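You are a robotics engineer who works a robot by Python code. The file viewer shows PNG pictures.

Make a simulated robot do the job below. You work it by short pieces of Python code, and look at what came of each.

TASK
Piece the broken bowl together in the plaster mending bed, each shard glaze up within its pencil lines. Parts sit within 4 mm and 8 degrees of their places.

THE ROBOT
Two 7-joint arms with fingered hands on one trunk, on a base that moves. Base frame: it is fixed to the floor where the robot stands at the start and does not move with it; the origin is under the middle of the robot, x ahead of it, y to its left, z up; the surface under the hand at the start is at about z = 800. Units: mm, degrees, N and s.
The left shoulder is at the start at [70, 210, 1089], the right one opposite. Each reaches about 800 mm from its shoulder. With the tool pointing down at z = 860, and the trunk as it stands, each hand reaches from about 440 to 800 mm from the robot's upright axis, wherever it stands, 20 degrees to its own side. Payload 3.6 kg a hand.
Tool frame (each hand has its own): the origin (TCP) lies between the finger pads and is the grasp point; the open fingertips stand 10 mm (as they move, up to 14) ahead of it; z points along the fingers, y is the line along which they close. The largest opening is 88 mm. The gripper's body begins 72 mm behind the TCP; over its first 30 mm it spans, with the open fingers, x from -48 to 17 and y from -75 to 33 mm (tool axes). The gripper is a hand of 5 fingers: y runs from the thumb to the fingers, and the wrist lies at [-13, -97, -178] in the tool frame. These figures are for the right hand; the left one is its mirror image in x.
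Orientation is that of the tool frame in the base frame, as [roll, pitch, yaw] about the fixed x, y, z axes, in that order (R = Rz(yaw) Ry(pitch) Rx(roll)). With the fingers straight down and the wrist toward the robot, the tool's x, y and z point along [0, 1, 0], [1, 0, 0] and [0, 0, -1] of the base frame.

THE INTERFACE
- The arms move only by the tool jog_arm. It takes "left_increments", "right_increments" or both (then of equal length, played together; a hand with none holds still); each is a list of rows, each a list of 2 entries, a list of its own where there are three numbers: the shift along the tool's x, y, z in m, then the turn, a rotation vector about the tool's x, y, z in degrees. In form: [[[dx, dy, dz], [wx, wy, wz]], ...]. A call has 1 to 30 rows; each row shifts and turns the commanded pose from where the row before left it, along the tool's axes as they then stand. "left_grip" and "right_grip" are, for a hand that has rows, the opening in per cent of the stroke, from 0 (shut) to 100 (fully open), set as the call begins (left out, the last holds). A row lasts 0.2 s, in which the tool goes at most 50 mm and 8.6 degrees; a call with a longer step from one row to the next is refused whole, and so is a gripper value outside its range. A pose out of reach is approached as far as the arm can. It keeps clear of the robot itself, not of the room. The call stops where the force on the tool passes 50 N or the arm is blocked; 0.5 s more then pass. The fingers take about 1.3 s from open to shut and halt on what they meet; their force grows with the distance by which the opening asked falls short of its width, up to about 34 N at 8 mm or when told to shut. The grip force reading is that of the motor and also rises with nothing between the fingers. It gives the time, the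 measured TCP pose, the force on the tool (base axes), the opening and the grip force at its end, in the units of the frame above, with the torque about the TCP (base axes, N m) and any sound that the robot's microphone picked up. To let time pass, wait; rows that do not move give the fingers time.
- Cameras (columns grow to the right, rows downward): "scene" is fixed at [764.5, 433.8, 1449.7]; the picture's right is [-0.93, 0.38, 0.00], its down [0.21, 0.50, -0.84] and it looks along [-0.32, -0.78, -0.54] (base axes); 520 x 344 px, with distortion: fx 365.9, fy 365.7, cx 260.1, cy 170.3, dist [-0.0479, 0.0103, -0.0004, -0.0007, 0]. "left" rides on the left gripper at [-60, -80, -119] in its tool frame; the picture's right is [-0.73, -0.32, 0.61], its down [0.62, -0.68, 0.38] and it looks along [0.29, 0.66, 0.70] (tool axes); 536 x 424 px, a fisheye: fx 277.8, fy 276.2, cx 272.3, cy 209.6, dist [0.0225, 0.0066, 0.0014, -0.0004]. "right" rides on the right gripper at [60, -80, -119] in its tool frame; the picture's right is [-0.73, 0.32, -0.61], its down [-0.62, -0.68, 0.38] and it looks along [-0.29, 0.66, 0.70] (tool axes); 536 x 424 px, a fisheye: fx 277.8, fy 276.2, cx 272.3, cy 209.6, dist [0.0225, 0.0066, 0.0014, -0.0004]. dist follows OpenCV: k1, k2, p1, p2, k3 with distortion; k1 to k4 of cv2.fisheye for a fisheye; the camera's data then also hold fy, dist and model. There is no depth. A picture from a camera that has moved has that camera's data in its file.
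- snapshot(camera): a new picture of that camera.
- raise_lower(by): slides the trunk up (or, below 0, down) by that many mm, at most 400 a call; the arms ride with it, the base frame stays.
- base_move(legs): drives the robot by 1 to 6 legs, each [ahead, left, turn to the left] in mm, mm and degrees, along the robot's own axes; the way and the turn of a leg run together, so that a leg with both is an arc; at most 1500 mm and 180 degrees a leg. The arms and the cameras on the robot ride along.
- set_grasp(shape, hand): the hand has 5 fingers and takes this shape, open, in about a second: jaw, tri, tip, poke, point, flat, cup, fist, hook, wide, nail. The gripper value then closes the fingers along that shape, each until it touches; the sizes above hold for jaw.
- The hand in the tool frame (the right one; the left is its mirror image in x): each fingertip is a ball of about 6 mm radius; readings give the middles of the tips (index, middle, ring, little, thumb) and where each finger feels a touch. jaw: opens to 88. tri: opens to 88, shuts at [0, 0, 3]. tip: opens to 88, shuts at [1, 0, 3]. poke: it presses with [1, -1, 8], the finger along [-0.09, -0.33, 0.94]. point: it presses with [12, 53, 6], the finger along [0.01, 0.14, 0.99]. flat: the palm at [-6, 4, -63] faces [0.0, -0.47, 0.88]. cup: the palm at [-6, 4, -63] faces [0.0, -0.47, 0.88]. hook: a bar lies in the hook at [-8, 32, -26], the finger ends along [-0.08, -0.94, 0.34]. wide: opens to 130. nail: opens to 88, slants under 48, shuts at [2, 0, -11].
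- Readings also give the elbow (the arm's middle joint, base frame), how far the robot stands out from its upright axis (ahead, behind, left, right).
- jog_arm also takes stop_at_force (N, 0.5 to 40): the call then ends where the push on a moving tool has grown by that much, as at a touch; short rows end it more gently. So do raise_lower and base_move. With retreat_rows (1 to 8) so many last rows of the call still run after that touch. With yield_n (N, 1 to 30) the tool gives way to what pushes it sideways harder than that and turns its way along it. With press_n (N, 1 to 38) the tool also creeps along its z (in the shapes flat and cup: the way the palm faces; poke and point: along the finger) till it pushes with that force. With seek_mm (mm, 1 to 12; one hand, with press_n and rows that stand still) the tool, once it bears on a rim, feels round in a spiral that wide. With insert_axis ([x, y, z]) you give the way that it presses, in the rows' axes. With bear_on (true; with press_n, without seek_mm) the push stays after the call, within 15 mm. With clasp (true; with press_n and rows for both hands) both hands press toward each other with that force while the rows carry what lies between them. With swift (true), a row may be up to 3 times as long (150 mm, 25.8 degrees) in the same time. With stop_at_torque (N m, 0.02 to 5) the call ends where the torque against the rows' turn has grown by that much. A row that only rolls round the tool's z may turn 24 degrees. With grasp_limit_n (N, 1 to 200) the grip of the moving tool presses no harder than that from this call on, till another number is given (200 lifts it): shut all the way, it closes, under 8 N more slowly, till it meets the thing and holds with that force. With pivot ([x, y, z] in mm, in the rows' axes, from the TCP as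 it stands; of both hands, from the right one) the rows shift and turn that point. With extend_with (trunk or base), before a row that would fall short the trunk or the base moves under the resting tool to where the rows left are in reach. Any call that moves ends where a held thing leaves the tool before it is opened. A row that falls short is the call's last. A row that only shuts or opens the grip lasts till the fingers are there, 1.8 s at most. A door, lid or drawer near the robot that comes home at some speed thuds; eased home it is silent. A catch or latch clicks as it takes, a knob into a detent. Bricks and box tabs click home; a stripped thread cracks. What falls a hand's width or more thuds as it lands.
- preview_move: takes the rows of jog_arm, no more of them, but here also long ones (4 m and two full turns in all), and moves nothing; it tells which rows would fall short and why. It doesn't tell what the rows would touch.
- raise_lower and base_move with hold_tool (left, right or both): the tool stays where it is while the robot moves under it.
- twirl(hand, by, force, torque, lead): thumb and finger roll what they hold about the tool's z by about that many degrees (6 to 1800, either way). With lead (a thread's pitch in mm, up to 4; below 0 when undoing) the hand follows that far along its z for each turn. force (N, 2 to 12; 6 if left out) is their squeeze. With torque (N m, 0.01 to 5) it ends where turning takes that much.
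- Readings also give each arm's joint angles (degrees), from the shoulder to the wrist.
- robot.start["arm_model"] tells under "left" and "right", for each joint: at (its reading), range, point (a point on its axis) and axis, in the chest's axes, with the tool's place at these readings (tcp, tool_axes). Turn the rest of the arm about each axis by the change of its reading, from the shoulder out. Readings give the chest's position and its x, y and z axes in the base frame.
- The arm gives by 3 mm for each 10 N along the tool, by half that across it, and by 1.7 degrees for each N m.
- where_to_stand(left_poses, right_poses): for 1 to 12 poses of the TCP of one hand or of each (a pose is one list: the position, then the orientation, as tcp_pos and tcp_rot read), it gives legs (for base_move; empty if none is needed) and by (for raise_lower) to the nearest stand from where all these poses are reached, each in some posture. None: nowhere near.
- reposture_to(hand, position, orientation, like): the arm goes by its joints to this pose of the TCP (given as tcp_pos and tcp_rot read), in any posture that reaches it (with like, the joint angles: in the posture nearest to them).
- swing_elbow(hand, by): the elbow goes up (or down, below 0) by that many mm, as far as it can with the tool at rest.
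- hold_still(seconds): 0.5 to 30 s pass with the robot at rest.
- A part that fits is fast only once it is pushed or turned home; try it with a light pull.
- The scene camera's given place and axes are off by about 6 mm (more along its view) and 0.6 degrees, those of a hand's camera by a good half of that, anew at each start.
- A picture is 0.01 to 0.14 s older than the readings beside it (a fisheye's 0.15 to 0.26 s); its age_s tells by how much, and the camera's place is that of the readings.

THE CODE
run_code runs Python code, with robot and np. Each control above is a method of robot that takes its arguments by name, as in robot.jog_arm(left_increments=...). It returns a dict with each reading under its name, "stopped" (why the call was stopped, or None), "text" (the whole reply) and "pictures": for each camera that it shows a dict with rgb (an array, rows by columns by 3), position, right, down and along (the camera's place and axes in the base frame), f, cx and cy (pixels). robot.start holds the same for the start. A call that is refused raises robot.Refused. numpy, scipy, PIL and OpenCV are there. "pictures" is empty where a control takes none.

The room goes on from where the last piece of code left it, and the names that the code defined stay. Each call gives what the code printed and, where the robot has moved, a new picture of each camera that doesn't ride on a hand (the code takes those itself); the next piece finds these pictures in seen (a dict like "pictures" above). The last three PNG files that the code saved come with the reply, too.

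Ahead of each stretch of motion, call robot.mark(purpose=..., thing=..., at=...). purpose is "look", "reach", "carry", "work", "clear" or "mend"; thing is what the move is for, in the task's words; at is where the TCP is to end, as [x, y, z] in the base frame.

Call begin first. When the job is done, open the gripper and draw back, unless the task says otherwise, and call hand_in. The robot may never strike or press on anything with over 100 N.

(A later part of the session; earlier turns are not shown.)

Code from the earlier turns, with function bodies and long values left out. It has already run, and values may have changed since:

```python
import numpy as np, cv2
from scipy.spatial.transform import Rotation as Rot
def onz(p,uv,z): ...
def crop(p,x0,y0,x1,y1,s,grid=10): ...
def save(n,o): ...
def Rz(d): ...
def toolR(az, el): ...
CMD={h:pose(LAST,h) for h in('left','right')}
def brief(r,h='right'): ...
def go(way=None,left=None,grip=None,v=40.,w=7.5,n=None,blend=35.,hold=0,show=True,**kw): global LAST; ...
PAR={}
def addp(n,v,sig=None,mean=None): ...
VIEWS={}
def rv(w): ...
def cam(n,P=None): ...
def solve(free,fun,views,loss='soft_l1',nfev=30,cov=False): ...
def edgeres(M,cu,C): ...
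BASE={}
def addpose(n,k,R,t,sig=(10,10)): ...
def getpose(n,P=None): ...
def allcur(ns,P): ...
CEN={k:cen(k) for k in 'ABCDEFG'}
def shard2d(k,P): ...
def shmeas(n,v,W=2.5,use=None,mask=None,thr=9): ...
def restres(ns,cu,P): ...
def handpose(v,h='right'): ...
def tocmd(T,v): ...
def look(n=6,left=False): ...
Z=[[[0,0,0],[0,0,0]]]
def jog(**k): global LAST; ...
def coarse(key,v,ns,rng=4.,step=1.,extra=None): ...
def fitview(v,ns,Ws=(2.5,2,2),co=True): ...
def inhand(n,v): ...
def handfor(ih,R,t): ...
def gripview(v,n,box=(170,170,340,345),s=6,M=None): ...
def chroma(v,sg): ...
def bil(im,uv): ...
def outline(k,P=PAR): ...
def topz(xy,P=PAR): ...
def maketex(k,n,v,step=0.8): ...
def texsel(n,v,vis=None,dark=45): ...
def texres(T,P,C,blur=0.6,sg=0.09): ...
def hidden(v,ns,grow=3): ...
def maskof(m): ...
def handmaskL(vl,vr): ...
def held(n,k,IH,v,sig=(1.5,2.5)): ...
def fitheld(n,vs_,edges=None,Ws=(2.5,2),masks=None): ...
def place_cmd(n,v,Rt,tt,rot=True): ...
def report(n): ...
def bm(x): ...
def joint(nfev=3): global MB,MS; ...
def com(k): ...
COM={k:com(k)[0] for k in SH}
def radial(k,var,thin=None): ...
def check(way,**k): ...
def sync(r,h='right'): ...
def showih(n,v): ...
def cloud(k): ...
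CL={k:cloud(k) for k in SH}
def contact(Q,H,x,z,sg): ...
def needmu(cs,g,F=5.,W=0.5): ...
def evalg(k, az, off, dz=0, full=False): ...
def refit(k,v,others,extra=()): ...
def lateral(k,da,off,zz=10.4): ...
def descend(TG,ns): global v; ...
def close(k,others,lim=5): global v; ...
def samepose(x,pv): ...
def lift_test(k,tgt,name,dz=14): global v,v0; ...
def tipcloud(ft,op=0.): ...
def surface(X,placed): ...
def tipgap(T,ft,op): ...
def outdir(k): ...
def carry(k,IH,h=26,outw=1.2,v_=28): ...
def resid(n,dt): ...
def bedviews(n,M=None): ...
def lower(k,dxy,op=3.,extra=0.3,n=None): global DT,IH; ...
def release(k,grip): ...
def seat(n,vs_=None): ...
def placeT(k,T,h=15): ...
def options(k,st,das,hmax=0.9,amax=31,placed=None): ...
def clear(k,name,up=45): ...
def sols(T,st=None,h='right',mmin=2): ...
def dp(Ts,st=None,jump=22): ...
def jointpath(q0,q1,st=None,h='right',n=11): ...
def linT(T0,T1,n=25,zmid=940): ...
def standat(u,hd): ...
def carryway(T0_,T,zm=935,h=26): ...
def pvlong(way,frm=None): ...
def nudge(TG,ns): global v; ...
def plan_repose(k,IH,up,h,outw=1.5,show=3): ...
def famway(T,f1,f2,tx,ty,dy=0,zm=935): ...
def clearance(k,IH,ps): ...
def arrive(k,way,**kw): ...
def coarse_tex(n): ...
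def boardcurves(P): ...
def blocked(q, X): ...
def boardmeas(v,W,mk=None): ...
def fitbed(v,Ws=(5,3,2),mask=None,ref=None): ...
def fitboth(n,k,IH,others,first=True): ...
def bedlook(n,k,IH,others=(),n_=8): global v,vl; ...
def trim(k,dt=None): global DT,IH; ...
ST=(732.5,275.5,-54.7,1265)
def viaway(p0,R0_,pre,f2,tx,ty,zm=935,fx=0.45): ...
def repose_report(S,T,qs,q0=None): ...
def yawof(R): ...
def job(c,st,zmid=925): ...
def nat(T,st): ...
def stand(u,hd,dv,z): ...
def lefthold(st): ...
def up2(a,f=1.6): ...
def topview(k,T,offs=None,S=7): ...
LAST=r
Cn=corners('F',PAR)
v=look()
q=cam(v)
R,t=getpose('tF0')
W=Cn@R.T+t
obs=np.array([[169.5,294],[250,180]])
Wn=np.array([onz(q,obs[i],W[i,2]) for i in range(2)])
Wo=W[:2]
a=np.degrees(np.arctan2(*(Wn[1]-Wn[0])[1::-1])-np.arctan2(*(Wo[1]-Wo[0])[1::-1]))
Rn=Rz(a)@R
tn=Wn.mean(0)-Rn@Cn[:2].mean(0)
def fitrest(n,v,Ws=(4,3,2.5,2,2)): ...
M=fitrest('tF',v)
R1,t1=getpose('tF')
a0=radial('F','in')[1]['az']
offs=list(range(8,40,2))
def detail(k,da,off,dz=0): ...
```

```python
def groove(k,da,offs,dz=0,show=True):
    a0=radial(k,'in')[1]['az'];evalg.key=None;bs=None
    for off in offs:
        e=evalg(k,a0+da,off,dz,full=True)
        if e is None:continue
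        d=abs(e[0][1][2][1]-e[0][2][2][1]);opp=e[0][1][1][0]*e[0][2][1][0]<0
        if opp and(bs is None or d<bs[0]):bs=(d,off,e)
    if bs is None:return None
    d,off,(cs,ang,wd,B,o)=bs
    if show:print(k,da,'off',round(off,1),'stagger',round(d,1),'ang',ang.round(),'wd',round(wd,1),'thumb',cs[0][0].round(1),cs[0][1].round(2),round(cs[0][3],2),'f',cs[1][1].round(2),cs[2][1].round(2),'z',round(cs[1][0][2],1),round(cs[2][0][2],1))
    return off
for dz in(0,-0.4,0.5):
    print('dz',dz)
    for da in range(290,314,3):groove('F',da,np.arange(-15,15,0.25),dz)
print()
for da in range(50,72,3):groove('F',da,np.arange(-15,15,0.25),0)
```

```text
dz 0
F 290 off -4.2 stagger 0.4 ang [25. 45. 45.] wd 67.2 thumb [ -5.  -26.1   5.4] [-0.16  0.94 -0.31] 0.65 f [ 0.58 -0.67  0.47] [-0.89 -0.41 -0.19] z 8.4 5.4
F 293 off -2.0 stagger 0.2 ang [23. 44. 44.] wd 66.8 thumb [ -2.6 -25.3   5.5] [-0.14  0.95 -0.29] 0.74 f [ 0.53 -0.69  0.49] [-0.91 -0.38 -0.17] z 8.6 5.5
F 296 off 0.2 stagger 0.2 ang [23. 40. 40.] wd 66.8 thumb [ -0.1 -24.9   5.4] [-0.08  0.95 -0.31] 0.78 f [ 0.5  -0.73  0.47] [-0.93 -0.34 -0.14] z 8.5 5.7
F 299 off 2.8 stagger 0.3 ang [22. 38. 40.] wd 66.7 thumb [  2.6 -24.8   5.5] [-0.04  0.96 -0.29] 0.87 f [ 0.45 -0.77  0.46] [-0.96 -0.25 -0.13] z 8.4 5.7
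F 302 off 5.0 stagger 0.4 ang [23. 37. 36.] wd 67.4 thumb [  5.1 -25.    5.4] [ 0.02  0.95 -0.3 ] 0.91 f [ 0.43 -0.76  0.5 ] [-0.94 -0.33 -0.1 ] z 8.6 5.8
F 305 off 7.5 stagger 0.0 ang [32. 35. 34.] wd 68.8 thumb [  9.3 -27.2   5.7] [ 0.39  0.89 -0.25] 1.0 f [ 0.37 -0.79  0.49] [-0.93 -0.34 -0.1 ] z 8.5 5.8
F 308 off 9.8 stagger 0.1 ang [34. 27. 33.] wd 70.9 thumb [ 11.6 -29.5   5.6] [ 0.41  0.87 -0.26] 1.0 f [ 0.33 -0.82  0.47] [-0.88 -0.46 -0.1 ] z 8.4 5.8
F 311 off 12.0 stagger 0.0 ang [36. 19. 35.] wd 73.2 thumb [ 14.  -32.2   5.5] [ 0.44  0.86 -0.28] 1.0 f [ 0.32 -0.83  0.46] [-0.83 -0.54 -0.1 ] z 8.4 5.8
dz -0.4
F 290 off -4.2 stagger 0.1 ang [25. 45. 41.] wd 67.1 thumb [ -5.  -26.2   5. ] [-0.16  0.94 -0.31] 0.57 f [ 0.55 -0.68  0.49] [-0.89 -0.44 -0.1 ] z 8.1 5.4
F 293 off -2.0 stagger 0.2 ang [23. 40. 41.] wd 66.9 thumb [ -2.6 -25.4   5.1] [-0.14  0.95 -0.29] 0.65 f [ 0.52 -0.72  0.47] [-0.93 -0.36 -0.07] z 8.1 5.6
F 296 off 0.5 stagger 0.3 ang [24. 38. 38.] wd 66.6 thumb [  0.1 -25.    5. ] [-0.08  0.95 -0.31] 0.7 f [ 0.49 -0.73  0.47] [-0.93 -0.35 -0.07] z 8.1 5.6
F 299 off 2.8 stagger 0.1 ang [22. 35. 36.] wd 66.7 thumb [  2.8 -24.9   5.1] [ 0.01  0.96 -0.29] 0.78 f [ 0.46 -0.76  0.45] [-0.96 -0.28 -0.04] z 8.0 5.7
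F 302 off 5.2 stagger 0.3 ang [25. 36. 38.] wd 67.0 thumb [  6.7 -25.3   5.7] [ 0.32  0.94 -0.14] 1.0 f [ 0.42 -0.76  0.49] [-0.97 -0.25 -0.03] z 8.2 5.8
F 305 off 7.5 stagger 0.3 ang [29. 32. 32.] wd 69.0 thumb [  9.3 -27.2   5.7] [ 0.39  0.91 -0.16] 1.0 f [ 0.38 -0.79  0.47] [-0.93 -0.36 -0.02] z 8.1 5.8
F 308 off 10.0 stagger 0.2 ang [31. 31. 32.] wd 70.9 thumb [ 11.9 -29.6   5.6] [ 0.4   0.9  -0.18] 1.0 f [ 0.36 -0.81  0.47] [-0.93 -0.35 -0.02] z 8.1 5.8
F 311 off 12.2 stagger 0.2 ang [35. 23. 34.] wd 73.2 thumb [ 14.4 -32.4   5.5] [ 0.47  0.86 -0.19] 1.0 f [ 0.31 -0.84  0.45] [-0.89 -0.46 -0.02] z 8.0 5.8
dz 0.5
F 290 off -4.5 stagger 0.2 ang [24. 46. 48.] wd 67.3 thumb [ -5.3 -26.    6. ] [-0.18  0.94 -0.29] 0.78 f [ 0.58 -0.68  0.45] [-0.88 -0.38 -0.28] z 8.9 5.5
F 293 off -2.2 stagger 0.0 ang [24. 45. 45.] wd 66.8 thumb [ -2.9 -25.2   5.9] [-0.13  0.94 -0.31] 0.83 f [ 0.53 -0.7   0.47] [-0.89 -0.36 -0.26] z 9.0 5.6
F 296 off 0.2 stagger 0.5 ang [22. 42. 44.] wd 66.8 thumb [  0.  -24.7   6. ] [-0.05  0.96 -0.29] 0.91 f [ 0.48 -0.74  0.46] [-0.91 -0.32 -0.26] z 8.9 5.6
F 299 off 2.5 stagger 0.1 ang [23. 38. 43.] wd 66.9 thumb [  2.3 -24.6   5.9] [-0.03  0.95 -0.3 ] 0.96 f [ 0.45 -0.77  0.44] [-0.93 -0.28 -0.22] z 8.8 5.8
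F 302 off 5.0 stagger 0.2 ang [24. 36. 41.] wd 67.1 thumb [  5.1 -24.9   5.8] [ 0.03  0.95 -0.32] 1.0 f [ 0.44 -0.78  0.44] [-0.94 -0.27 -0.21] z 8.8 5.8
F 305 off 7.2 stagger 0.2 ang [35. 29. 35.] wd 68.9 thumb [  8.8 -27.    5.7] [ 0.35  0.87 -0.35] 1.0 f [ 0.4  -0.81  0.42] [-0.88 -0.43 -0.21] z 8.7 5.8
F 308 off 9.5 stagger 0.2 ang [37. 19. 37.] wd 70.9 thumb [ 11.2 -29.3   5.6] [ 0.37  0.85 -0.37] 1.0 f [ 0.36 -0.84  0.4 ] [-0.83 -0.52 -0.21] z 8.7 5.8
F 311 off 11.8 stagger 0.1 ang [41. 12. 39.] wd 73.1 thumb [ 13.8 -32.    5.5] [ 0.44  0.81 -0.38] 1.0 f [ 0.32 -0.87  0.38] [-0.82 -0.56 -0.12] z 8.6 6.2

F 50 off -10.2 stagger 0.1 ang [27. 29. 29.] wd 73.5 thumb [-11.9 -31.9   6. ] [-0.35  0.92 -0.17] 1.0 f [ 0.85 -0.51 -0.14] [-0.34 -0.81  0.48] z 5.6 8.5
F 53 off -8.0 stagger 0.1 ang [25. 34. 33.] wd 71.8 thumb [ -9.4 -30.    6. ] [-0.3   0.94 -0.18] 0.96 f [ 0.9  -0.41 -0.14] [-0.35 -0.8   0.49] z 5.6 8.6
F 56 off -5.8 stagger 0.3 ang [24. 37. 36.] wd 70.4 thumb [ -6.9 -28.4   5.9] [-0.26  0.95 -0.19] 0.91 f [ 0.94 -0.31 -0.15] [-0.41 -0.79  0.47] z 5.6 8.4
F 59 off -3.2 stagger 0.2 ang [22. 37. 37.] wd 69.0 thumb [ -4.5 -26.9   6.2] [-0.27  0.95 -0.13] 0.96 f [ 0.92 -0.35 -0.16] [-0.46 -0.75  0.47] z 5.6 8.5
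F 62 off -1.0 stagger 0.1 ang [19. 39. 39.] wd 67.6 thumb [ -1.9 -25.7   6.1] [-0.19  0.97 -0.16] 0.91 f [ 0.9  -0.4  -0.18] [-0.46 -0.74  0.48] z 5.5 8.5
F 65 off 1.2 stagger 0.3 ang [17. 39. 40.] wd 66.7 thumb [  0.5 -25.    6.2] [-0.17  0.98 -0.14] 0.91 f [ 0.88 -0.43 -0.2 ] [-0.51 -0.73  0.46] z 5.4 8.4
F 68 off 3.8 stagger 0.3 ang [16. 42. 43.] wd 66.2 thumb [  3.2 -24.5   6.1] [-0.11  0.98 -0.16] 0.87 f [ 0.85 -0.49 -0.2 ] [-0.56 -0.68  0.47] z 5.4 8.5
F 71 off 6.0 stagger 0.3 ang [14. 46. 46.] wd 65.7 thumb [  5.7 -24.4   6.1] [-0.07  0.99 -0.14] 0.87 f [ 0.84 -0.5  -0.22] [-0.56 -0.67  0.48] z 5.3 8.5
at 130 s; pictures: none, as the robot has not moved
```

```python
def needmu2(cs,g,F,W):
    n=3;A=np.zeros((8,9));b=np.zeros(8)
    for i,(p,nn,c,h) in enumerate(cs):
        A[:3,3*i:3*i+3]=np.eye(3);r=p-g;A[3:6,3*i:3*i+3]=np.array([[0,-r[2],r[1]],[r[2],0,-r[0]],[-r[1],r[0],0]])
    b[2]=W;A[6,1]=1;b[6]=F;A[7,4]=1;A[7,7]=-1
    f0=np.linalg.lstsq(A,b,rcond=None)[0];N=np.linalg.svd(A)[2][-1];f=(f0+np.linspace(-0.6*F,0.6*F,61)[:,None]*N).reshape(61,n,3);nn=np.array([c[1] for c in cs])
    ang=np.degrees(np.arccos(np.clip((f*nn).sum(2)/np.linalg.norm(f,axis=2),-1,1)));j=ang.max(1).argmin();return ang[j]
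def ev2(k,da,off,zc=6.3,F=14.,W=0.45):
    az=radial(k,'in')[1]['az']+da;R,t=getpose('t'+k);c=R@COM[k]+t;B=Rz(az-90);o=np.r_[c[:2],PAR['zt'][0]]
    Q=(CL[k][0]@R.T+t-o)@B;m=np.abs(Q[:,0]-off)<14;Q=Q[m];H=CL[k][1][m]
    cs=[contact(Q,H,off,zc,-1),contact(Q,H,off-7.1,zc,1),contact(Q,H,off+7.1,zc,1)]
    if any(a is None for a in cs):return None
    return needmu2(cs,B.T@(c-o),F,W),cs,max(cs[1][2][1],cs[2][2][1])-cs[0][2][1]-12,B,o
def table(k,das,offs,**kw):
    print('    ',*['%8d'%o for o in offs])
    for da in das:
        row=[]
        for off in offs:
            e=ev2(k,da,off,**kw);row.append('    -   ' if e is None or e[2]>80 else '%3d/%.2f'%(e[0].max(),max(c[3] for c in e[1])))
        print('%4d'%da,*row)
for kw in(dict(zc=6.3,F=14.),dict(zc=7.0,F=14.),dict(zc=6.3,F=7.)):
    print(kw);table('F',range(258,285,3),range(12,36,2),**kw)
# mass
xy=np.vstack([shard2d('F',PAR)[n][0] for n in shard2d('F',PAR) if n[:2]=='e_']);print(shard2d('F',PAR).keys())
```

```text
{'zc': 6.3, 'F': 14.0}
           12       14       16       18       20       22       24       26       28       30       32       34
 258  48/0.70  48/0.70  48/0.74  48/0.74  48/0.74  48/0.74  48/0.78  28/0.87  26/0.87  28/0.87  27/0.91  28/0.91
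 261  44/0.74  45/0.70  43/0.70  45/0.74  44/0.74  45/0.74  25/0.87  23/0.87  23/0.87  24/0.87  25/0.87  23/0.91
 264  41/0.70  41/0.70  42/0.70  42/0.70  42/0.74  42/0.74  20/0.87  21/0.87  21/0.87  21/0.87  22/0.87  20/0.91
 267  38/0.70  37/0.70  39/0.70  38/0.70  39/0.74  18/0.87  18/0.87  19/0.87  20/0.87  21/0.87  23/0.91  22/0.91
 270  36/0.70  34/0.70  35/0.74  34/0.70  34/0.70  20/0.87  20/0.87  21/0.87  22/0.87  22/0.91  25/0.91  26/0.91
 273  31/0.70  31/0.70  31/0.70  32/0.70  24/0.87  25/0.87  24/0.87  24/0.87  24/0.87  25/0.91  28/0.91  28/0.91
 276  43/0.70  31/0.70  30/0.70  30/0.74  28/0.87  28/0.87  27/0.87  28/0.87  28/0.87  29/0.91  28/0.91  31/0.91
 279  48/0.70  27/0.70  27/0.70  29/0.87  29/0.87  31/0.87  31/0.87  31/0.91  30/0.91  31/0.91  32/0.91  33/0.91
 282  50/0.65  49/0.70  32/0.87  32/0.87  32/0.87  34/0.87  36/0.87  34/0.91  34/0.91  35/0.91  36/0.91  36/0.91
{'zc': 7.0, 'F': 14.0}
           12       14       16       18       20       22       24       26       28       30       32       34
 258  46/0.83  46/0.87  46/0.87  46/0.87  46/0.91  46/0.91  46/0.96  28/1.00  29/1.00  27/1.00  29/1.00  27/1.00
 261  45/0.83  43/0.87  45/0.87  43/0.87  45/0.87  44/0.91  24/1.00  25/1.00  26/1.00  24/1.00  24/1.00  25/1.00
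 264  40/0.87  40/0.83  42/0.83  43/0.87  40/0.87  40/0.87  20/1.00  20/1.00  20/1.00  21/1.00  21/1.00  21/1.00
 267  39/0.87  38/0.87  37/0.83  38/0.87  37/0.87  19/1.00  19/1.00  19/1.00  19/1.00  23/1.00  21/1.00  22/1.00
 270  34/0.83  35/0.87  36/0.83  34/0.83  35/0.87  21/1.00  21/1.00  21/1.00  21/1.00  23/1.00  26/1.00  25/1.00
 273  32/0.83  32/0.87  32/0.87  32/0.83  25/1.00  24/1.00  25/1.00  25/1.00  25/1.00  25/1.00  29/1.00  27/1.00
 276  29/0.83  28/0.83  31/0.87  25/1.00  28/1.00  29/1.00  27/1.00  28/1.00  28/1.00  28/1.00  29/1.00  32/1.00
 279  47/0.83  28/0.83  27/0.87  28/1.00  32/1.00  31/1.00  30/1.00  31/1.00  32/1.00  31/1.00  31/1.00  35/1.00
 282  50/0.83  50/0.83  32/1.00  33/1.00  32/1.00  36/1.00  34/1.00  34/1.00  35/1.00  36/1.00  36/1.00  35/1.00
{'zc': 6.3, 'F': 7.0}
           12       14       16       18       20       22       24       26       28       30       32       34
 258  48/0.70  48/0.70  48/0.74  48/0.74  48/0.74  48/0.74  48/0.78  29/0.87  27/0.87  28/0.87  28/0.91  29/0.91
 261  44/0.74  45/0.70  44/0.70  45/0.74  44/0.74  45/0.74  25/0.87  23/0.87  25/0.87  27/0.87  26/0.87  28/0.91
 264  42/0.70  42/0.70  42/0.70  42/0.70  42/0.74  42/0.74  22/0.87  23/0.87  24/0.87  26/0.87  27/0.87  27/0.91
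 267  38/0.70  37/0.70  39/0.70  38/0.70  40/0.74  22/0.87  22/0.87  24/0.87  25/0.87  26/0.87  28/0.91  28/0.91
 270  37/0.70  35/0.70  36/0.74  34/0.70  35/0.70  23/0.87  24/0.87  25/0.87  26/0.87  26/0.91  29/0.91  31/0.91
 273  32/0.70  32/0.70  32/0.70  33/0.70  27/0.87  27/0.87  26/0.87  27/0.87  28/0.87  29/0.91  31/0.91  32/0.91
 276  44/0.70  31/0.70  31/0.70  31/0.74  30/0.87  30/0.87  29/0.87  30/0.87  31/0.87  32/0.91  31/0.91  35/0.91
 279  48/0.70  28/0.70  28/0.70  30/0.87  31/0.87  33/0.87  33/0.87  33/0.91  33/0.91  34/0.91  35/0.91  37/0.91
 282  51/0.65  50/0.70  33/0.87  34/0.87  33/0.87  35/0.87  37/0.87  37/0.91  36/0.91  37/0.91  39/0.91  39/0.91
dict_keys(['e_ccw', 'e_cw', 'e_in', 'e_rim', 'thin', 'bin', 'bout', 'band'])
at 130 s; pictures: none, as the robot has not moved
```

```python
def lateral2(k,da,off,zz=10.6,**kw):
    ang,cs,wd,B,o=ev2(k,da,off,**kw);ym=(cs[0][2][1]+max(cs[1][2][1],cs[2][2][1]))/2;p=o+B@[off,ym,0];p[2]=PAR['zt'][0]+zz
    R,t=getpose('t'+k);cb=[R.T@(o+B@c[0]-t) for c in cs]
    return (p,toolR(radial(k,'in')[1]['az']+da,0.3)),dict(ang=ang.round(0),wd=round(wd,1),h=np.round([c[3] for c in cs],2),r=np.round([np.hypot(*c[:2]) for c in cb],1),y=np.round([c[2][1]-ym for c in cs],1))
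TG,info=lateral2('F',266,25,11.3);print(TG[0],info)
Tq=placeT('F',TG,12);print('place yaw',yawof(Tq[1]),[ (z,round(nat(Tq,ST[:3]+(z,)))) for z in(1265,1320,1380)],'gaps',tipgap(placeT('F',TG,0),np.array([[7.3,info['y'][2],4],[-7.3,info['y'][1],4],[0,0,0],[0,0,0],[0,info['y'][0],4]]),3))
robot.mark(purpose='mend',thing='flared wall shard',at=[float(a) for a in TG[0]])
c=tocmd(TG,v);go([c],v=8,grip=72,hold=1)
v=look();M=fitview(v,['tF','tE','tD'],co=False,Ws=(4,3,2,2));a=handpose(v);err=TG[1].T@(a[0]-TG[0]);print('hand-target',err,np.degrees(Rot.from_matrix(a[1]@TG[1].T).as_rotvec()),'z',a[0][2]-PAR['zt'])
save('a.png',gripview(v,'tF',(140,160,340,380),4.5,M));save('b.png',topview('F',handpose(v)))
```

```text
[ 352.96 -363.12  817.82] {'ang': array([18., 19., 19.]), 'wd': np.float64(34.3), 'h': array([0.87, 0.7 , 0.74]), 'r': array([45.2, 50.4, 38. ]), 'y': array([-23.2,  23.2,  19.5])}
place yaw -132.2219632025396 [(1265, 6), (1320, 14), (1380, 21)] gaps [ -8.91 -11.63  -8.8 ]
right meas-cmd [-0.1  1.6  0.7] [ 0.26 -0.04  0.16]
t 131.6 stopped None {'right_tcp_pos': [352.7, -362.7, 818.4], 'right_tcp_rot': [179.4, 0.5, -90.4], 'right_contact_force': [0.7, -0.3, 0.7], 'right_wrist_torque': [-0.01, 0.0, 0.01], 'right_gripper_width': 66.1, 'right_finger_force': 0.0, 'right_shape': 'tri', 'right_fingertips': [[6.4, 37.8, 3.6], [-7.3, 36.8, 2.7], [-20.6, -6.6, -46.4], [-30.8, -6.8, -51.9], [0.2, -38.0, 2.1]], 'right_joint angles': [39.9, 73.9, -81.1, 61.1, 60.5, -68.3, 129.2], 'right_elbow': [408.9, -126.7, 1183.9], "right joints allow a turn about the tool's z of": [30.0, -80.0], 'chest position': [732.2, 274.5, 1267.6]}
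R46 rms 0.56 n 331 [-0.54  0.35  0.5  -0.32 -0.13  0.16]
hand-target [-0.92 -0.08 -0.05] [0.15 0.14 0.24] z [11.35]
at 132 s; pictures: scene, a.png, b.png
```

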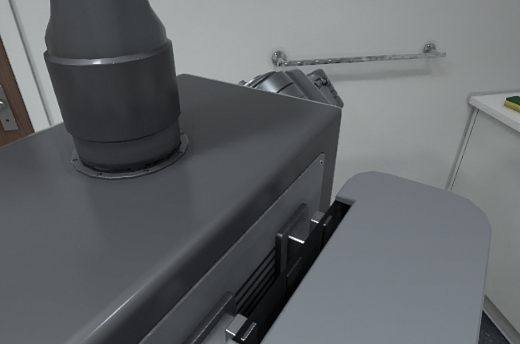

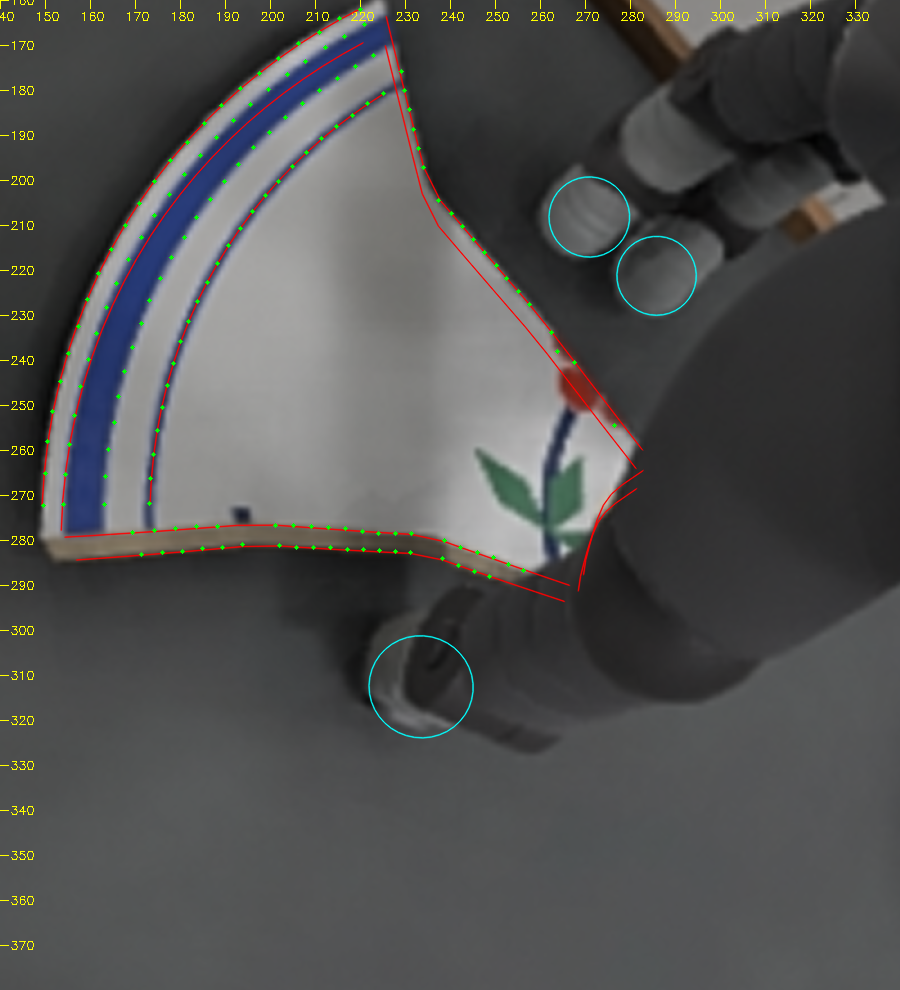

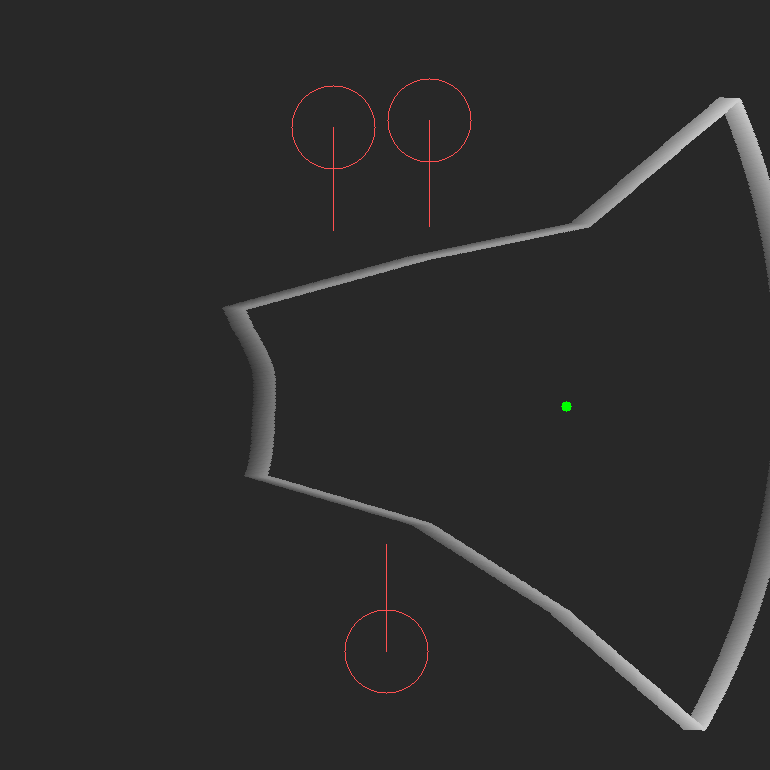

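```python
jog(right_increments=Z*4,right_grip=50.,press_n=2.)
v=look();M=fitview(v,['tF','tE','tD'],co=False,Ws=(3,2,2));a=handpose(v);err=TG[1].T@(a[0]-TG[0]);print('hand-target',err,np.degrees(Rot.from_matrix(a[1]@TG[1].T).as_rotvec()),'z',a[0][2]-PAR['zt'])
ft=np.array(LAST['right_fingertips'])[[0,1,4]];print('tip heights',(ft@a[1].T+a[0])[:,2]-PAR['zt'][0]);print(LAST['text'][:300])
save('a.png',gripview(v,'tF',(200,200,320,340),7,M))
```

```text
t 133.2 stopped None {'right_tcp_pos': [353.9, -363.0, 816.9], 'right_tcp_rot': [179.5, 0.5, -90.4], 'right_contact_force': [-0.6, -0.4, 2.3], 'right_mean force': [0.07, -0.12, 0.3], 'right_wrist_torque': [0.02, -0.06, 0.01], 'right_gripper_width': 43.9, 'right_finger_force': 0.0, 'right_shape': 'tri', 'right_fingertips': [[6.9, 28.4, 2.0], [-6.5, 28.3, 3.1], [-20.6, -6.6, -46.4], [-30.8, -6.8, -51.9], [0.1, -28.7, 1.9]], 'right_touch': [None, None, None, None, [3.0, -31.8, 10.0]], 'right_joint angles': [39.8, 73.7, -81.1, 60.8, 60.6, -68.0, 129.1], 'right_elbow': [411.4, -129.1, 1183.7], "right joints allow a turn about the tool's z of": [30.0, -80.0], 'chest position': [732.4, 274.8, 1267.6]}
R47 rms 0.5 n 325 [-0.66  0.51  0.22 -0.12 -0.13  0.06]
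hand-target [-0.85 -0.25  1.09] [0.17 0.08 0.18] z [10.21]
tip heights [8.38 7.32 8.11]
time: 133.2
left_tcp_pos: [1016.4, -207.1, 948.4]
left_tcp_rot: [-149.4, 32.0, 30.0]
left_contact_force: [-0.2, -0.5, 0.2]
left_mean force: [-0.19, -0.15, 0.13]
left_wrist_torque: [-0.01, 0.03, 0.01]
left_gripper_width: 87.8
left_finger_force: 0.2
left_shape: jaw
left_fingertips: [[-5.0, 49.4, 2.1],
at 133 s; pictures: scene, a.png
```

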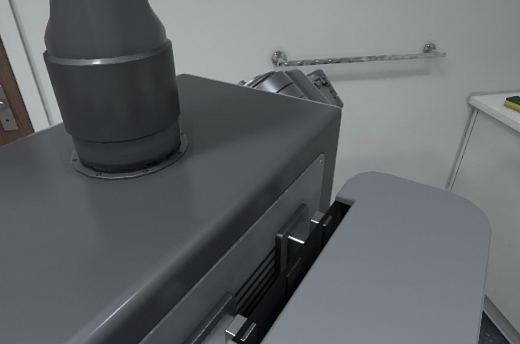

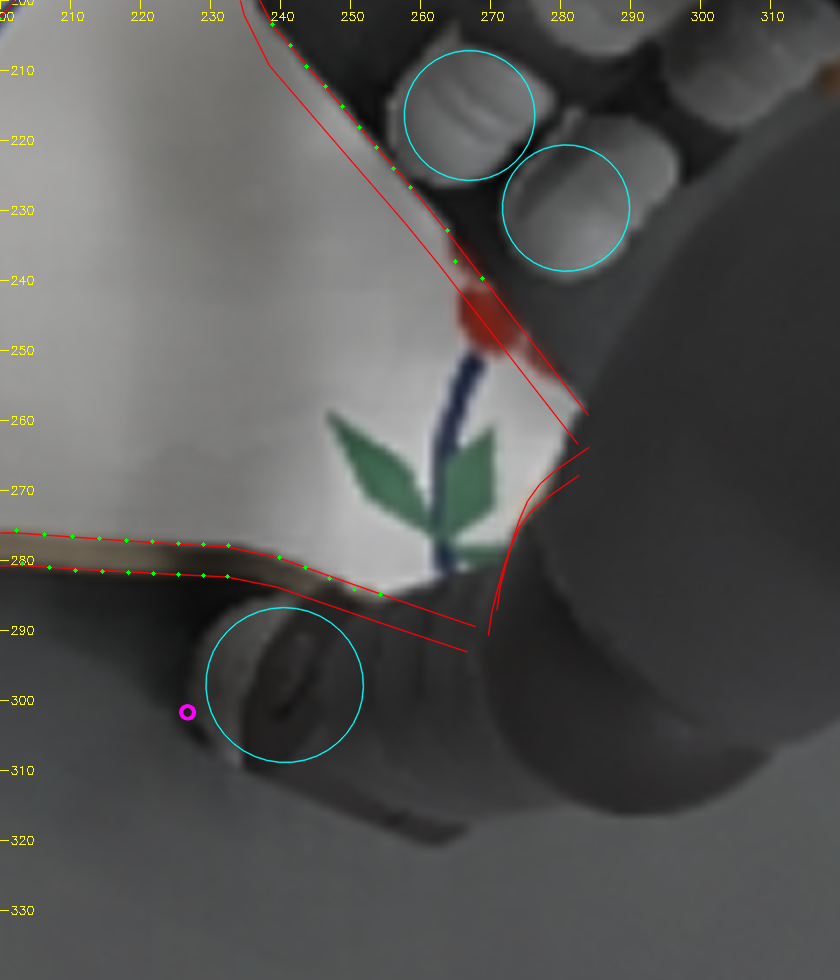

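```python
for zc in(7.0,7.5,8.0,8.5):
    e=ev2('F',266,25.8,zc=zc);print(zc,e[0].round(),[c[1].round(2) for c in e[1]])
jog(right_increments=Z*3,right_grip=0,grasp_limit_n=5,press_n=2.)
pv=v;v=look();PAR['v_'+v]=PAR['v_'+pv].copy()
n='hF';BASE[n]=BASE['tF'];addp(n,PAR['tF'].copy(),np.array([4,4,1.5,4,4,5.]));coarse(n,v,[n],rng=3,step=1.);M=fitheld(n,[v],Ws=(3,2.5,2));print('moved',PAR[n]-PAR['tF'])
save('a.png',gripview(v,n,(140,150,320,340),5.5,M))
```

```text
7.0 [19. 17. 18.] [array([-0.27,  0.95, -0.16]), array([-0.19, -0.97, -0.14]), array([-0.24, -0.95, -0.2 ])]
7.5 [24. 16. 23.] [array([-0.27,  0.92, -0.27]), array([-0.2 , -0.97, -0.16]), array([-0.25, -0.94, -0.22])]
8.0 [29. 19. 28.] [array([-0.27,  0.89, -0.38]), array([-0.17, -0.96, -0.23]), array([-0.25, -0.91, -0.33])]
8.5 [36. 26. 35.] [array([-0.27,  0.83, -0.49]), array([-0.17, -0.93, -0.33]), array([-0.25, -0.86, -0.44])]
t 134.7 stopped None {'right_tcp_pos': [354.2, -364.7, 817.1], 'right_tcp_rot': [179.5, 0.5, -90.4], 'right_contact_force': [0.0, 0.4, 1.8], 'right_mean force': [0.27, -0.07, 2.1], 'right_wrist_torque': [-0.01, -0.01, 0.0], 'right_gripper_width': 27.4, 'right_finger_force': 4.9, 'right_shape': 'tri', 'right_fingertips': [[8.7, 19.0, 4.1], [-6.8, 15.7, 3.0], [-20.2, -5.2, -47.6], [-30.1, -6.4, -53.1], [0.4, -24.8, 2.4]], 'right_touch': [[9.1, 14.4, 4.3], [-6.4, 10.6, 4.7], None, None, [1.5, -20.8, 5.1]], 'right_joint angles': [39.8, 73.7, -81.1, 60.8, 60.6, -68.2, 129.1], 'right_elbow': [411.4, -129.1, 1183.7], "right joints allow a turn about the tool's z of": [30.0, -80.0], 'chest position': [732.5, 274.8, 1267.6]}
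hF rms 0.22 edges 137 texels [171] [ 2.66 -2.78 -0.25 -0.33  0.72 -1.5 ] sd [0.07 0.03 0.08 0.14 0.18 0.07]
moved [ 2.88 -2.67 -0.05 -0.53  1.01 -1.6 ]
at 135 s; pictures: scene, a.png
```

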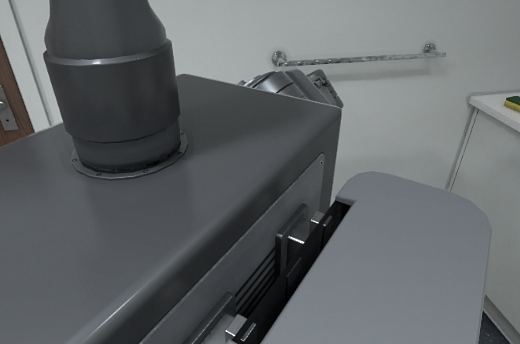

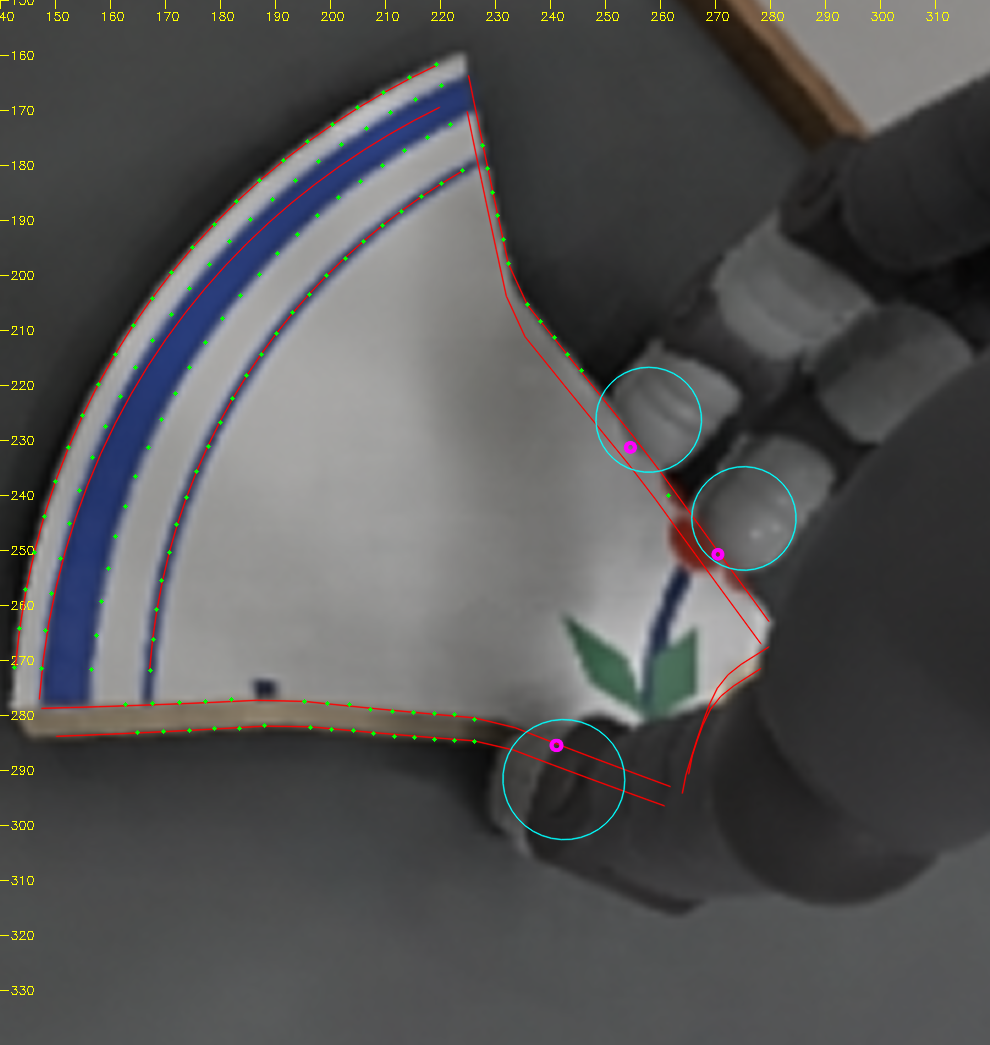

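```python
v0=v;IH0=inhand('hF',v)
Tq=handfor(IH0,np.eye(3),PAR['bed']+[0,0,12])
robot.mark(purpose='carry',thing='flared wall shard',at=[float(a) for a in Tq[0]])
p0,R0_=CMD['right'];up=R0_.T@np.array([0,0,1.])/1000
rw=Z*2+[[[float(a) for a in up*d],[0,0,0]] for d in(2,3,4,3)]+Z
r=jog(right_increments=rw,right_grip=0,grasp_limit_n=12)
CMD['right']=(p0+[0,0,12],R0_)
v=look();PAR['v_'+v]=PAR['v_'+v0].copy()
def heldfit(k,v,ih):
    n='h'+k;a=handpose(v);addpose(n,k,a[1]@ih[0],a[1]@ih[1]+a[0],(3,4));coarse(n,v,[n],rng=2,step=1.);M=fitheld(n,[v],Ws=(3,2.5,2));i2=inhand(n,v)
    print('in-hand change: centre',i2[0]@CEN[k]+i2[1]-ih[0]@CEN[k]-ih[1],'turn',np.degrees(Rot.from_matrix(i2[0]@ih[0].T).as_rotvec()));return i2,M
IH,M=heldfit('F',v,IH0)
save('a.png',np.hstack([crop(VIEWS[v0],140,150,320,340,4.6),gripview(v,'hF',(140,150,320,340),4.6,M)]))
```

```text
t 136.6 stopped None {'right_tcp_pos': [354.0, -362.1, 828.1], 'right_tcp_rot': [179.4, 0.5, -90.4], 'right_contact_force': [0.1, 0.2, -0.4], 'right_wrist_torque': [0.0, 0.03, 0.0], 'right_gripper_width': 18.8, 'right_finger_force': 11.9, 'right_shape': 'tri', 'right_fingertips': [[7.2, 15.5, 3.7], [-7.9, 10.5, 2.0], [-21.7, -4.0, -55.1], [-30.8, -4.8, -59.1], [-0.3, -20.2, 2.1]], 'right_touch': [[7.6, 12.1, 4.0], [-7.2, 7.0, 3.5], None, None, [2.7, -24.3, 10.1]], 'right_joint angles': [40.4, 75.5, -80.6, 63.4, 60.3, -69.6, 129.2], 'right_elbow': [406.4, -124.9, 1188.0], "right joints allow a turn about the tool's z of": [30.0, -80.0], 'chest position': [732.2, 274.4, 1267.6]}
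hF rms 0.46 edges 121 texels [164] [ 0.32 -1.12 -3.84  1.42  6.13 -1.39] sd [0.1  0.03 0.14 0.15 0.22 0.08]
in-hand change: centre [ 1.14 -0.35  3.83] turn [-6.13 -1.4   1.42]
at 137 s; pictures: scene, a.png
```

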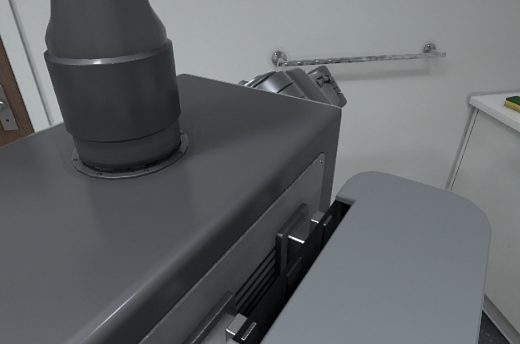

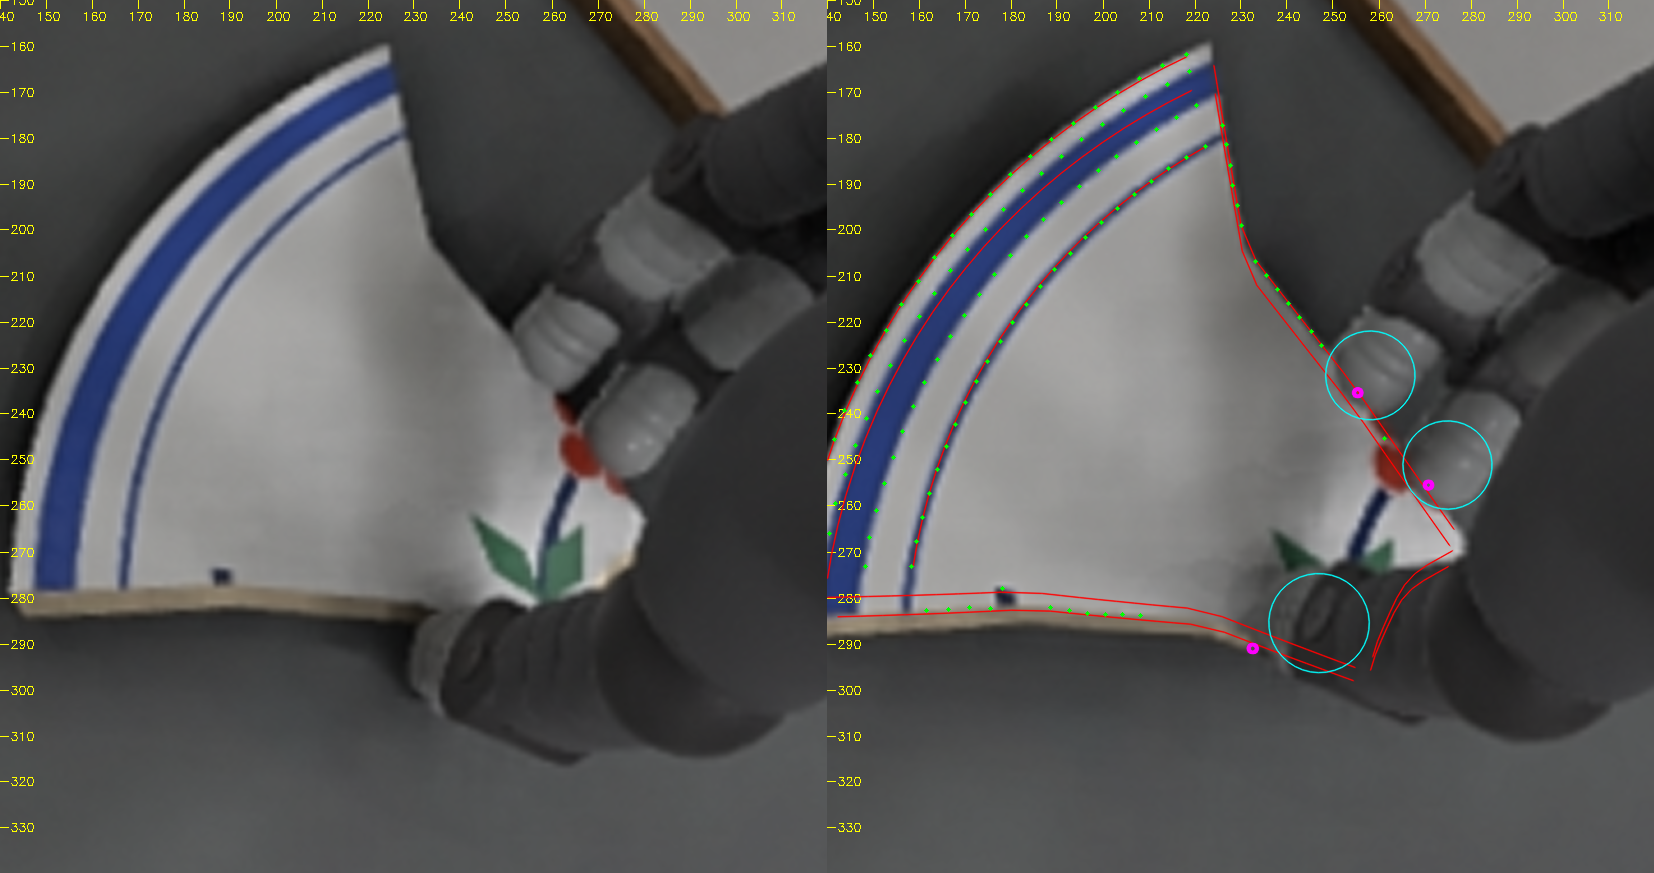

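```python
for i in range(2):M=fitheld('hF',[v],Ws=(4,3,2))
IH=inhand('hF',v);v1=v
def heights(k):
    R,t=getpose('h'+k);X=CL[k][0]@R.T+t;return X[:,2].min()-PAR['zt'][0]
def where(k,ih):
    X=CL[k][0]@ih[0].T+ih[1]
    for i in(0,1,4):
        tp=LAST['right_touch'][i]
        if tp is None:print(i,'no touch');continue
        j=np.linalg.norm(X-tp,axis=1).argmin();near=np.linalg.norm(X[:,:2]-X[j,:2],axis=1)<1.5
        print(i,'touch',tp,'nearest',X[j].round(1),'h',round(CL[k][1][j],2),'edge z',X[near,2].min().round(1),X[near,2].max().round(1),'tip',LAST['right_fingertips'][i])
print('lowest point over tray',heights('F'));where('F',IH)
r=robot.hold_still(seconds=1.5);LAST=r;brief(r)
v=look();PAR['v_'+v]=PAR['v_'+v1].copy();IH2,M=heldfit('F',v,IH);print('lowest',heights('F'));where('F',IH2)
save('a.png',np.hstack([crop(VIEWS[v1],130,150,320,340,4.4),gripview(v,'hF',(130,150,320,340),4.4,M)]))
```

```text
hF rms 0.47 edges 122 texels [164] [ 0.04 -1.07 -4.29  1.62  6.72 -1.35] sd [0.07 0.02 0.07 0.15 0.31 0.09]
hF rms 0.48 edges 122 texels [164] [ 0.04 -1.07 -4.29  1.62  6.72 -1.35] sd [0.04 0.02 0.1  0.14 0.31 0.07]
lowest point over tray 3.1253235701718722
0 touch [7.6, 12.1, 4.0] nearest [ 7.2 13.9  5.8] h 1.0 edge z 5.7 10.4 tip [7.2, 15.5, 3.7]
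1 touch [-7.2, 7.0, 3.5] nearest [-7.7  9.1  6.8] h 1.0 edge z 6.7 11.1 tip [-7.9, 10.5, 2.0]
4 touch [2.7, -24.3, 10.1] nearest [  3.2 -21.7  10.9] h 1.0 edge z 10.9 15.7 tip [-0.3, -20.2, 2.1]
t 138.1 stopped None {'right_tcp_pos': [354.1, -362.0, 828.1], 'right_tcp_rot': [179.4, 0.5, -90.4], 'right_contact_force': [1.0, -0.5, 0.0], 'right_mean force': [0.15, -0.01, -0.51], 'right_wrist_torque': [0.02, 0.03, 0.0], 'right_gripper_width': 18.8, 'right_finger_force': 12.5, 'right_shape': 'tri', 'right_fingertips': [[7.2, 15.5, 3.7], [-7.9, 10.5, 2.0], [-21.7, -4.0, -55.1], [-30.8, -4.8, -59.1], [-0.3, -20.2, 2.1]], 'right_touch': [[8.0, 12.0, 4.2], [-6.8, 7.2, 3.8], None, None, [1.3, -24.5, 10.0]], 'right_joint angles': [40.4, 75.5, -80.6, 63.4, 60.4, -69.6, 129.2], 'right_elbow': [406.4, -124.9, 1188.0], 'chest position': [732.2, 274.5, 1267.6]}
hF rms 0.45 edges 122 texels [163] [ 0.13  0.08  0.05  0.07 -0.14  0.23] sd [0.08 0.03 0.1  0.21 0.32 0.07]
in-hand change: centre [-0.08 -0.13 -0.05] turn [ 0.14 -0.07 -0.23]
lowest 3.18586427247169
0 touch [8.0, 12.0, 4.2] nearest [ 7.4 14.   5.8] h 1.0 edge z 5.7 10.3 tip [7.2, 15.5, 3.7]
1 touch [-6.8, 7.2, 3.8] nearest [-7.3  9.3  6.7] h 1.0 edge z 6.6 11.2 tip [-7.9, 10.5, 2.0]
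4 touch [1.3, -24.5, 10.0] nearest [  1.9 -21.4  10.8] h 1.0 edge z 10.7 15.6 tip [-0.3, -20.2, 2.1]
at 138 s; pictures: scene, a.png
```

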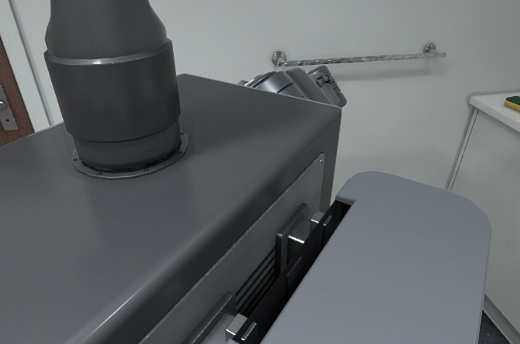

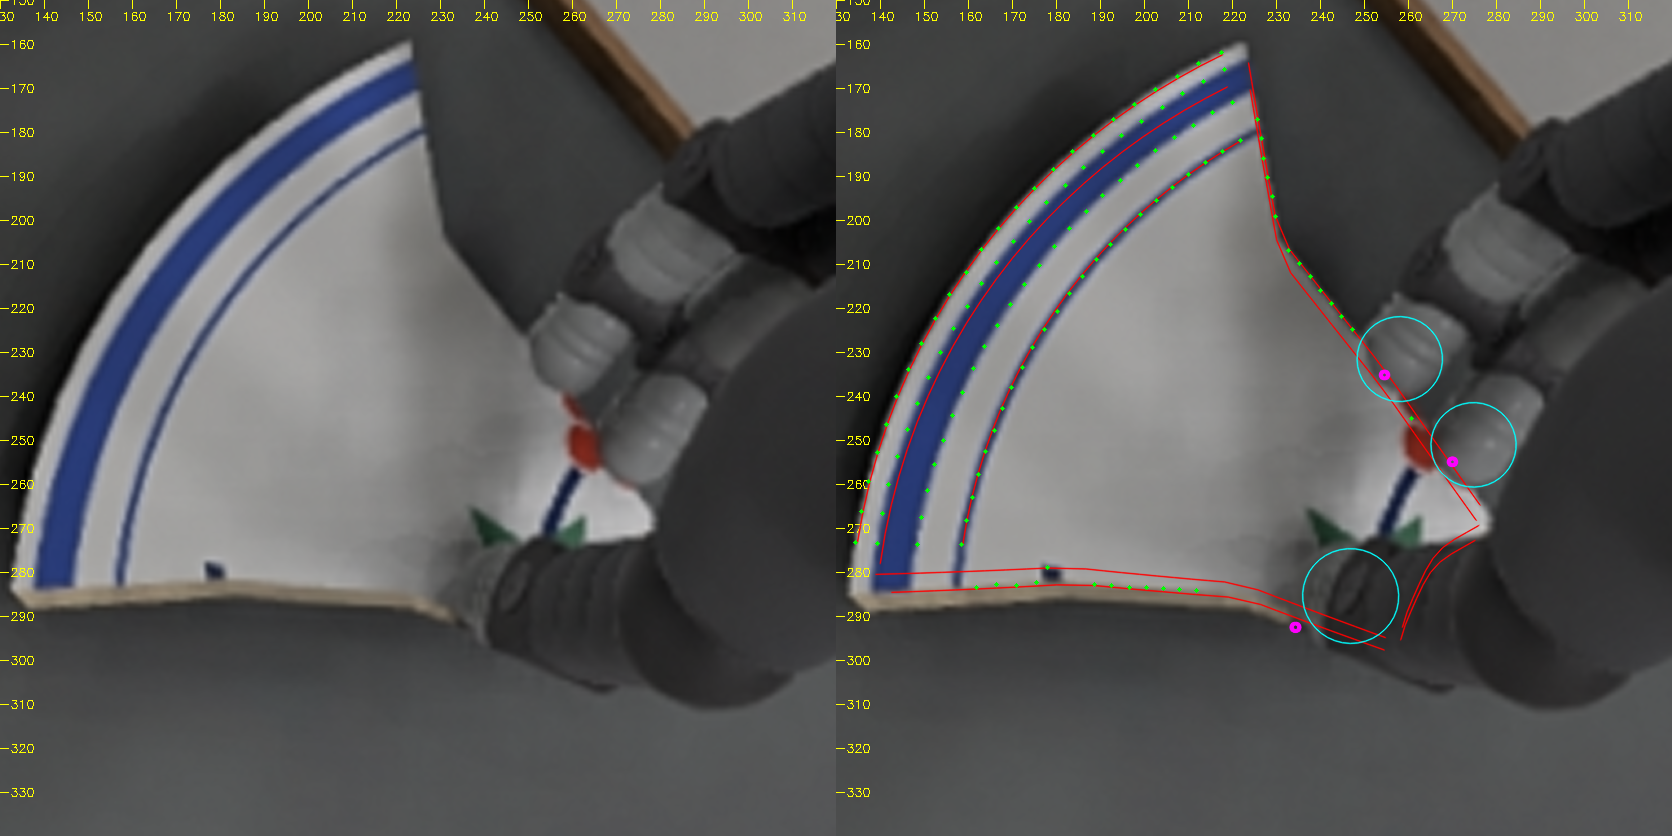

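```python
import io,contextlib
def quiet(f,*a,**k):
    s=io.StringIO()
    with contextlib.redirect_stdout(s):r=f(*a,**k)
    return r,s.getvalue()
a=handpose(v);outs=[]
for rx in(-10,-6,-2):
  for rzz in(0,3):
    for dz in(0,2.5,5):
        Rr=rv(np.array([rx,0,rzz*1.]))@IH0[0];c0_=IH0[0]@CEN['F']+IH0[1]+[1,-2,dz];ih=(Rr,c0_-Rr@CEN['F'])
        addpose('hF','F',a[1]@ih[0],a[1]@ih[1]+a[0],(5,6));coarse('hF',v,['hF'],rng=2,step=1.);M,s=quiet(fitheld,'hF',[v],Ws=(3,2.5,2,2));i2=inhand('hF',v)
        outs.append((sum(len(m[2]) for m in M),float(s.split()[2]),i2));print(rx,rzz,dz,outs[-1][:2],(i2[0]@CEN['F']+i2[1]-IH0[0]@CEN['F']-IH0[1]).round(1),np.degrees(Rot.from_matrix(i2[0]@IH0[0].T).as_rotvec()).round(1))
outs.sort(key=lambda o:o[1]-o[0]*0.002);IH,M=heldfit('F',v,outs[0][2]);print('lowest',heights('F'));where('F',IH)
save('a.png',gripview(v,'hF',(125,150,305,320),6,M))
```

```text
-10 0 0 (140, 0.17) [ 1.  -2.3  2.1] [-7.4 -1.6  0.4]
-10 0 2.5 (140, 0.18) [ 1.  -2.1  2.5] [-7.9 -1.4  0.3]
-10 0 5 (140, 0.17) [ 1.  -2.2  2.3] [-7.8 -1.4  0.3]
-10 3 0 (140, 0.17) [ 1.  -2.3  2. ] [-7.3 -1.7  0.4]
-10 3 2.5 (140, 0.23) [ 1.  -1.9  2.9] [-8.4 -1.2  0.3]
-10 3 5 (140, 0.17) [ 1.  -2.3  2.2] [-7.5 -1.5  0.4]
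-6 0 0 (140, 0.17) [ 1.  -2.3  2. ] [-7.3 -1.6  0.4]
-6 0 2.5 (140, 0.17) [ 1.  -2.2  2.3] [-7.6 -1.4  0.4]
-6 0 5 (140, 0.18) [ 1.  -2.1  2.4] [-7.8 -1.3  0.3]
-6 3 0 (140, 0.17) [ 1.  -2.4  2. ] [-7.2 -1.5  0.4]
-6 3 2.5 (140, 0.17) [ 1.  -2.3  2.2] [-7.5 -1.6  0.4]
-6 3 5 (120, 0.46) [ 1.  -0.9  3.7] [-7.5 -1.2  0.8]
-2 0 0 (140, 0.17) [ 1.  -2.3  2. ] [-7.3 -1.6  0.4]
-2 0 2.5 (140, 0.18) [ 1.  -2.2  2.3] [-7.6 -1.4  0.4]
-2 0 5 (140, 0.18) [ 1.  -2.2  2.3] [-7.7 -1.4  0.4]
-2 3 0 (140, 0.17) [ 1.  -2.4  2. ] [-7.2 -1.6  0.4]
-2 3 2.5 (140, 0.18) [ 1.  -2.2  2.3] [-7.7 -1.3  0.4]
-2 3 5 (122, 0.46) [ 1.  -0.1  4.5] [-7.  -1.4  1.1]
hF rms 0.17 edges 140 texels [154] [ 0.    0.   -0.    0.03 -0.04 -0.  ] sd [0.06 0.02 0.08 0.11 0.12 0.06]
in-hand change: centre [-0. -0.  0.] turn [ 0.04 -0.03  0.  ]
lowest 4.989087153723062
0 touch [8.0, 12.0, 4.2] nearest [ 7.8 12.3  4.1] h 0.83 edge z 3.3 7.9 tip [7.2, 15.5, 3.7]
1 touch [-6.8, 7.2, 3.8] nearest [-6.9  7.6  4.3] h 1.0 edge z 4.2 8.6 tip [-7.9, 10.5, 2.0]
4 touch [1.3, -24.5, 10.0] nearest [  1.6 -23.2  10.1] h 0.74 edge z 8.8 13.6 tip [-0.3, -20.2, 2.1]
at 138 s; pictures: a.png
```

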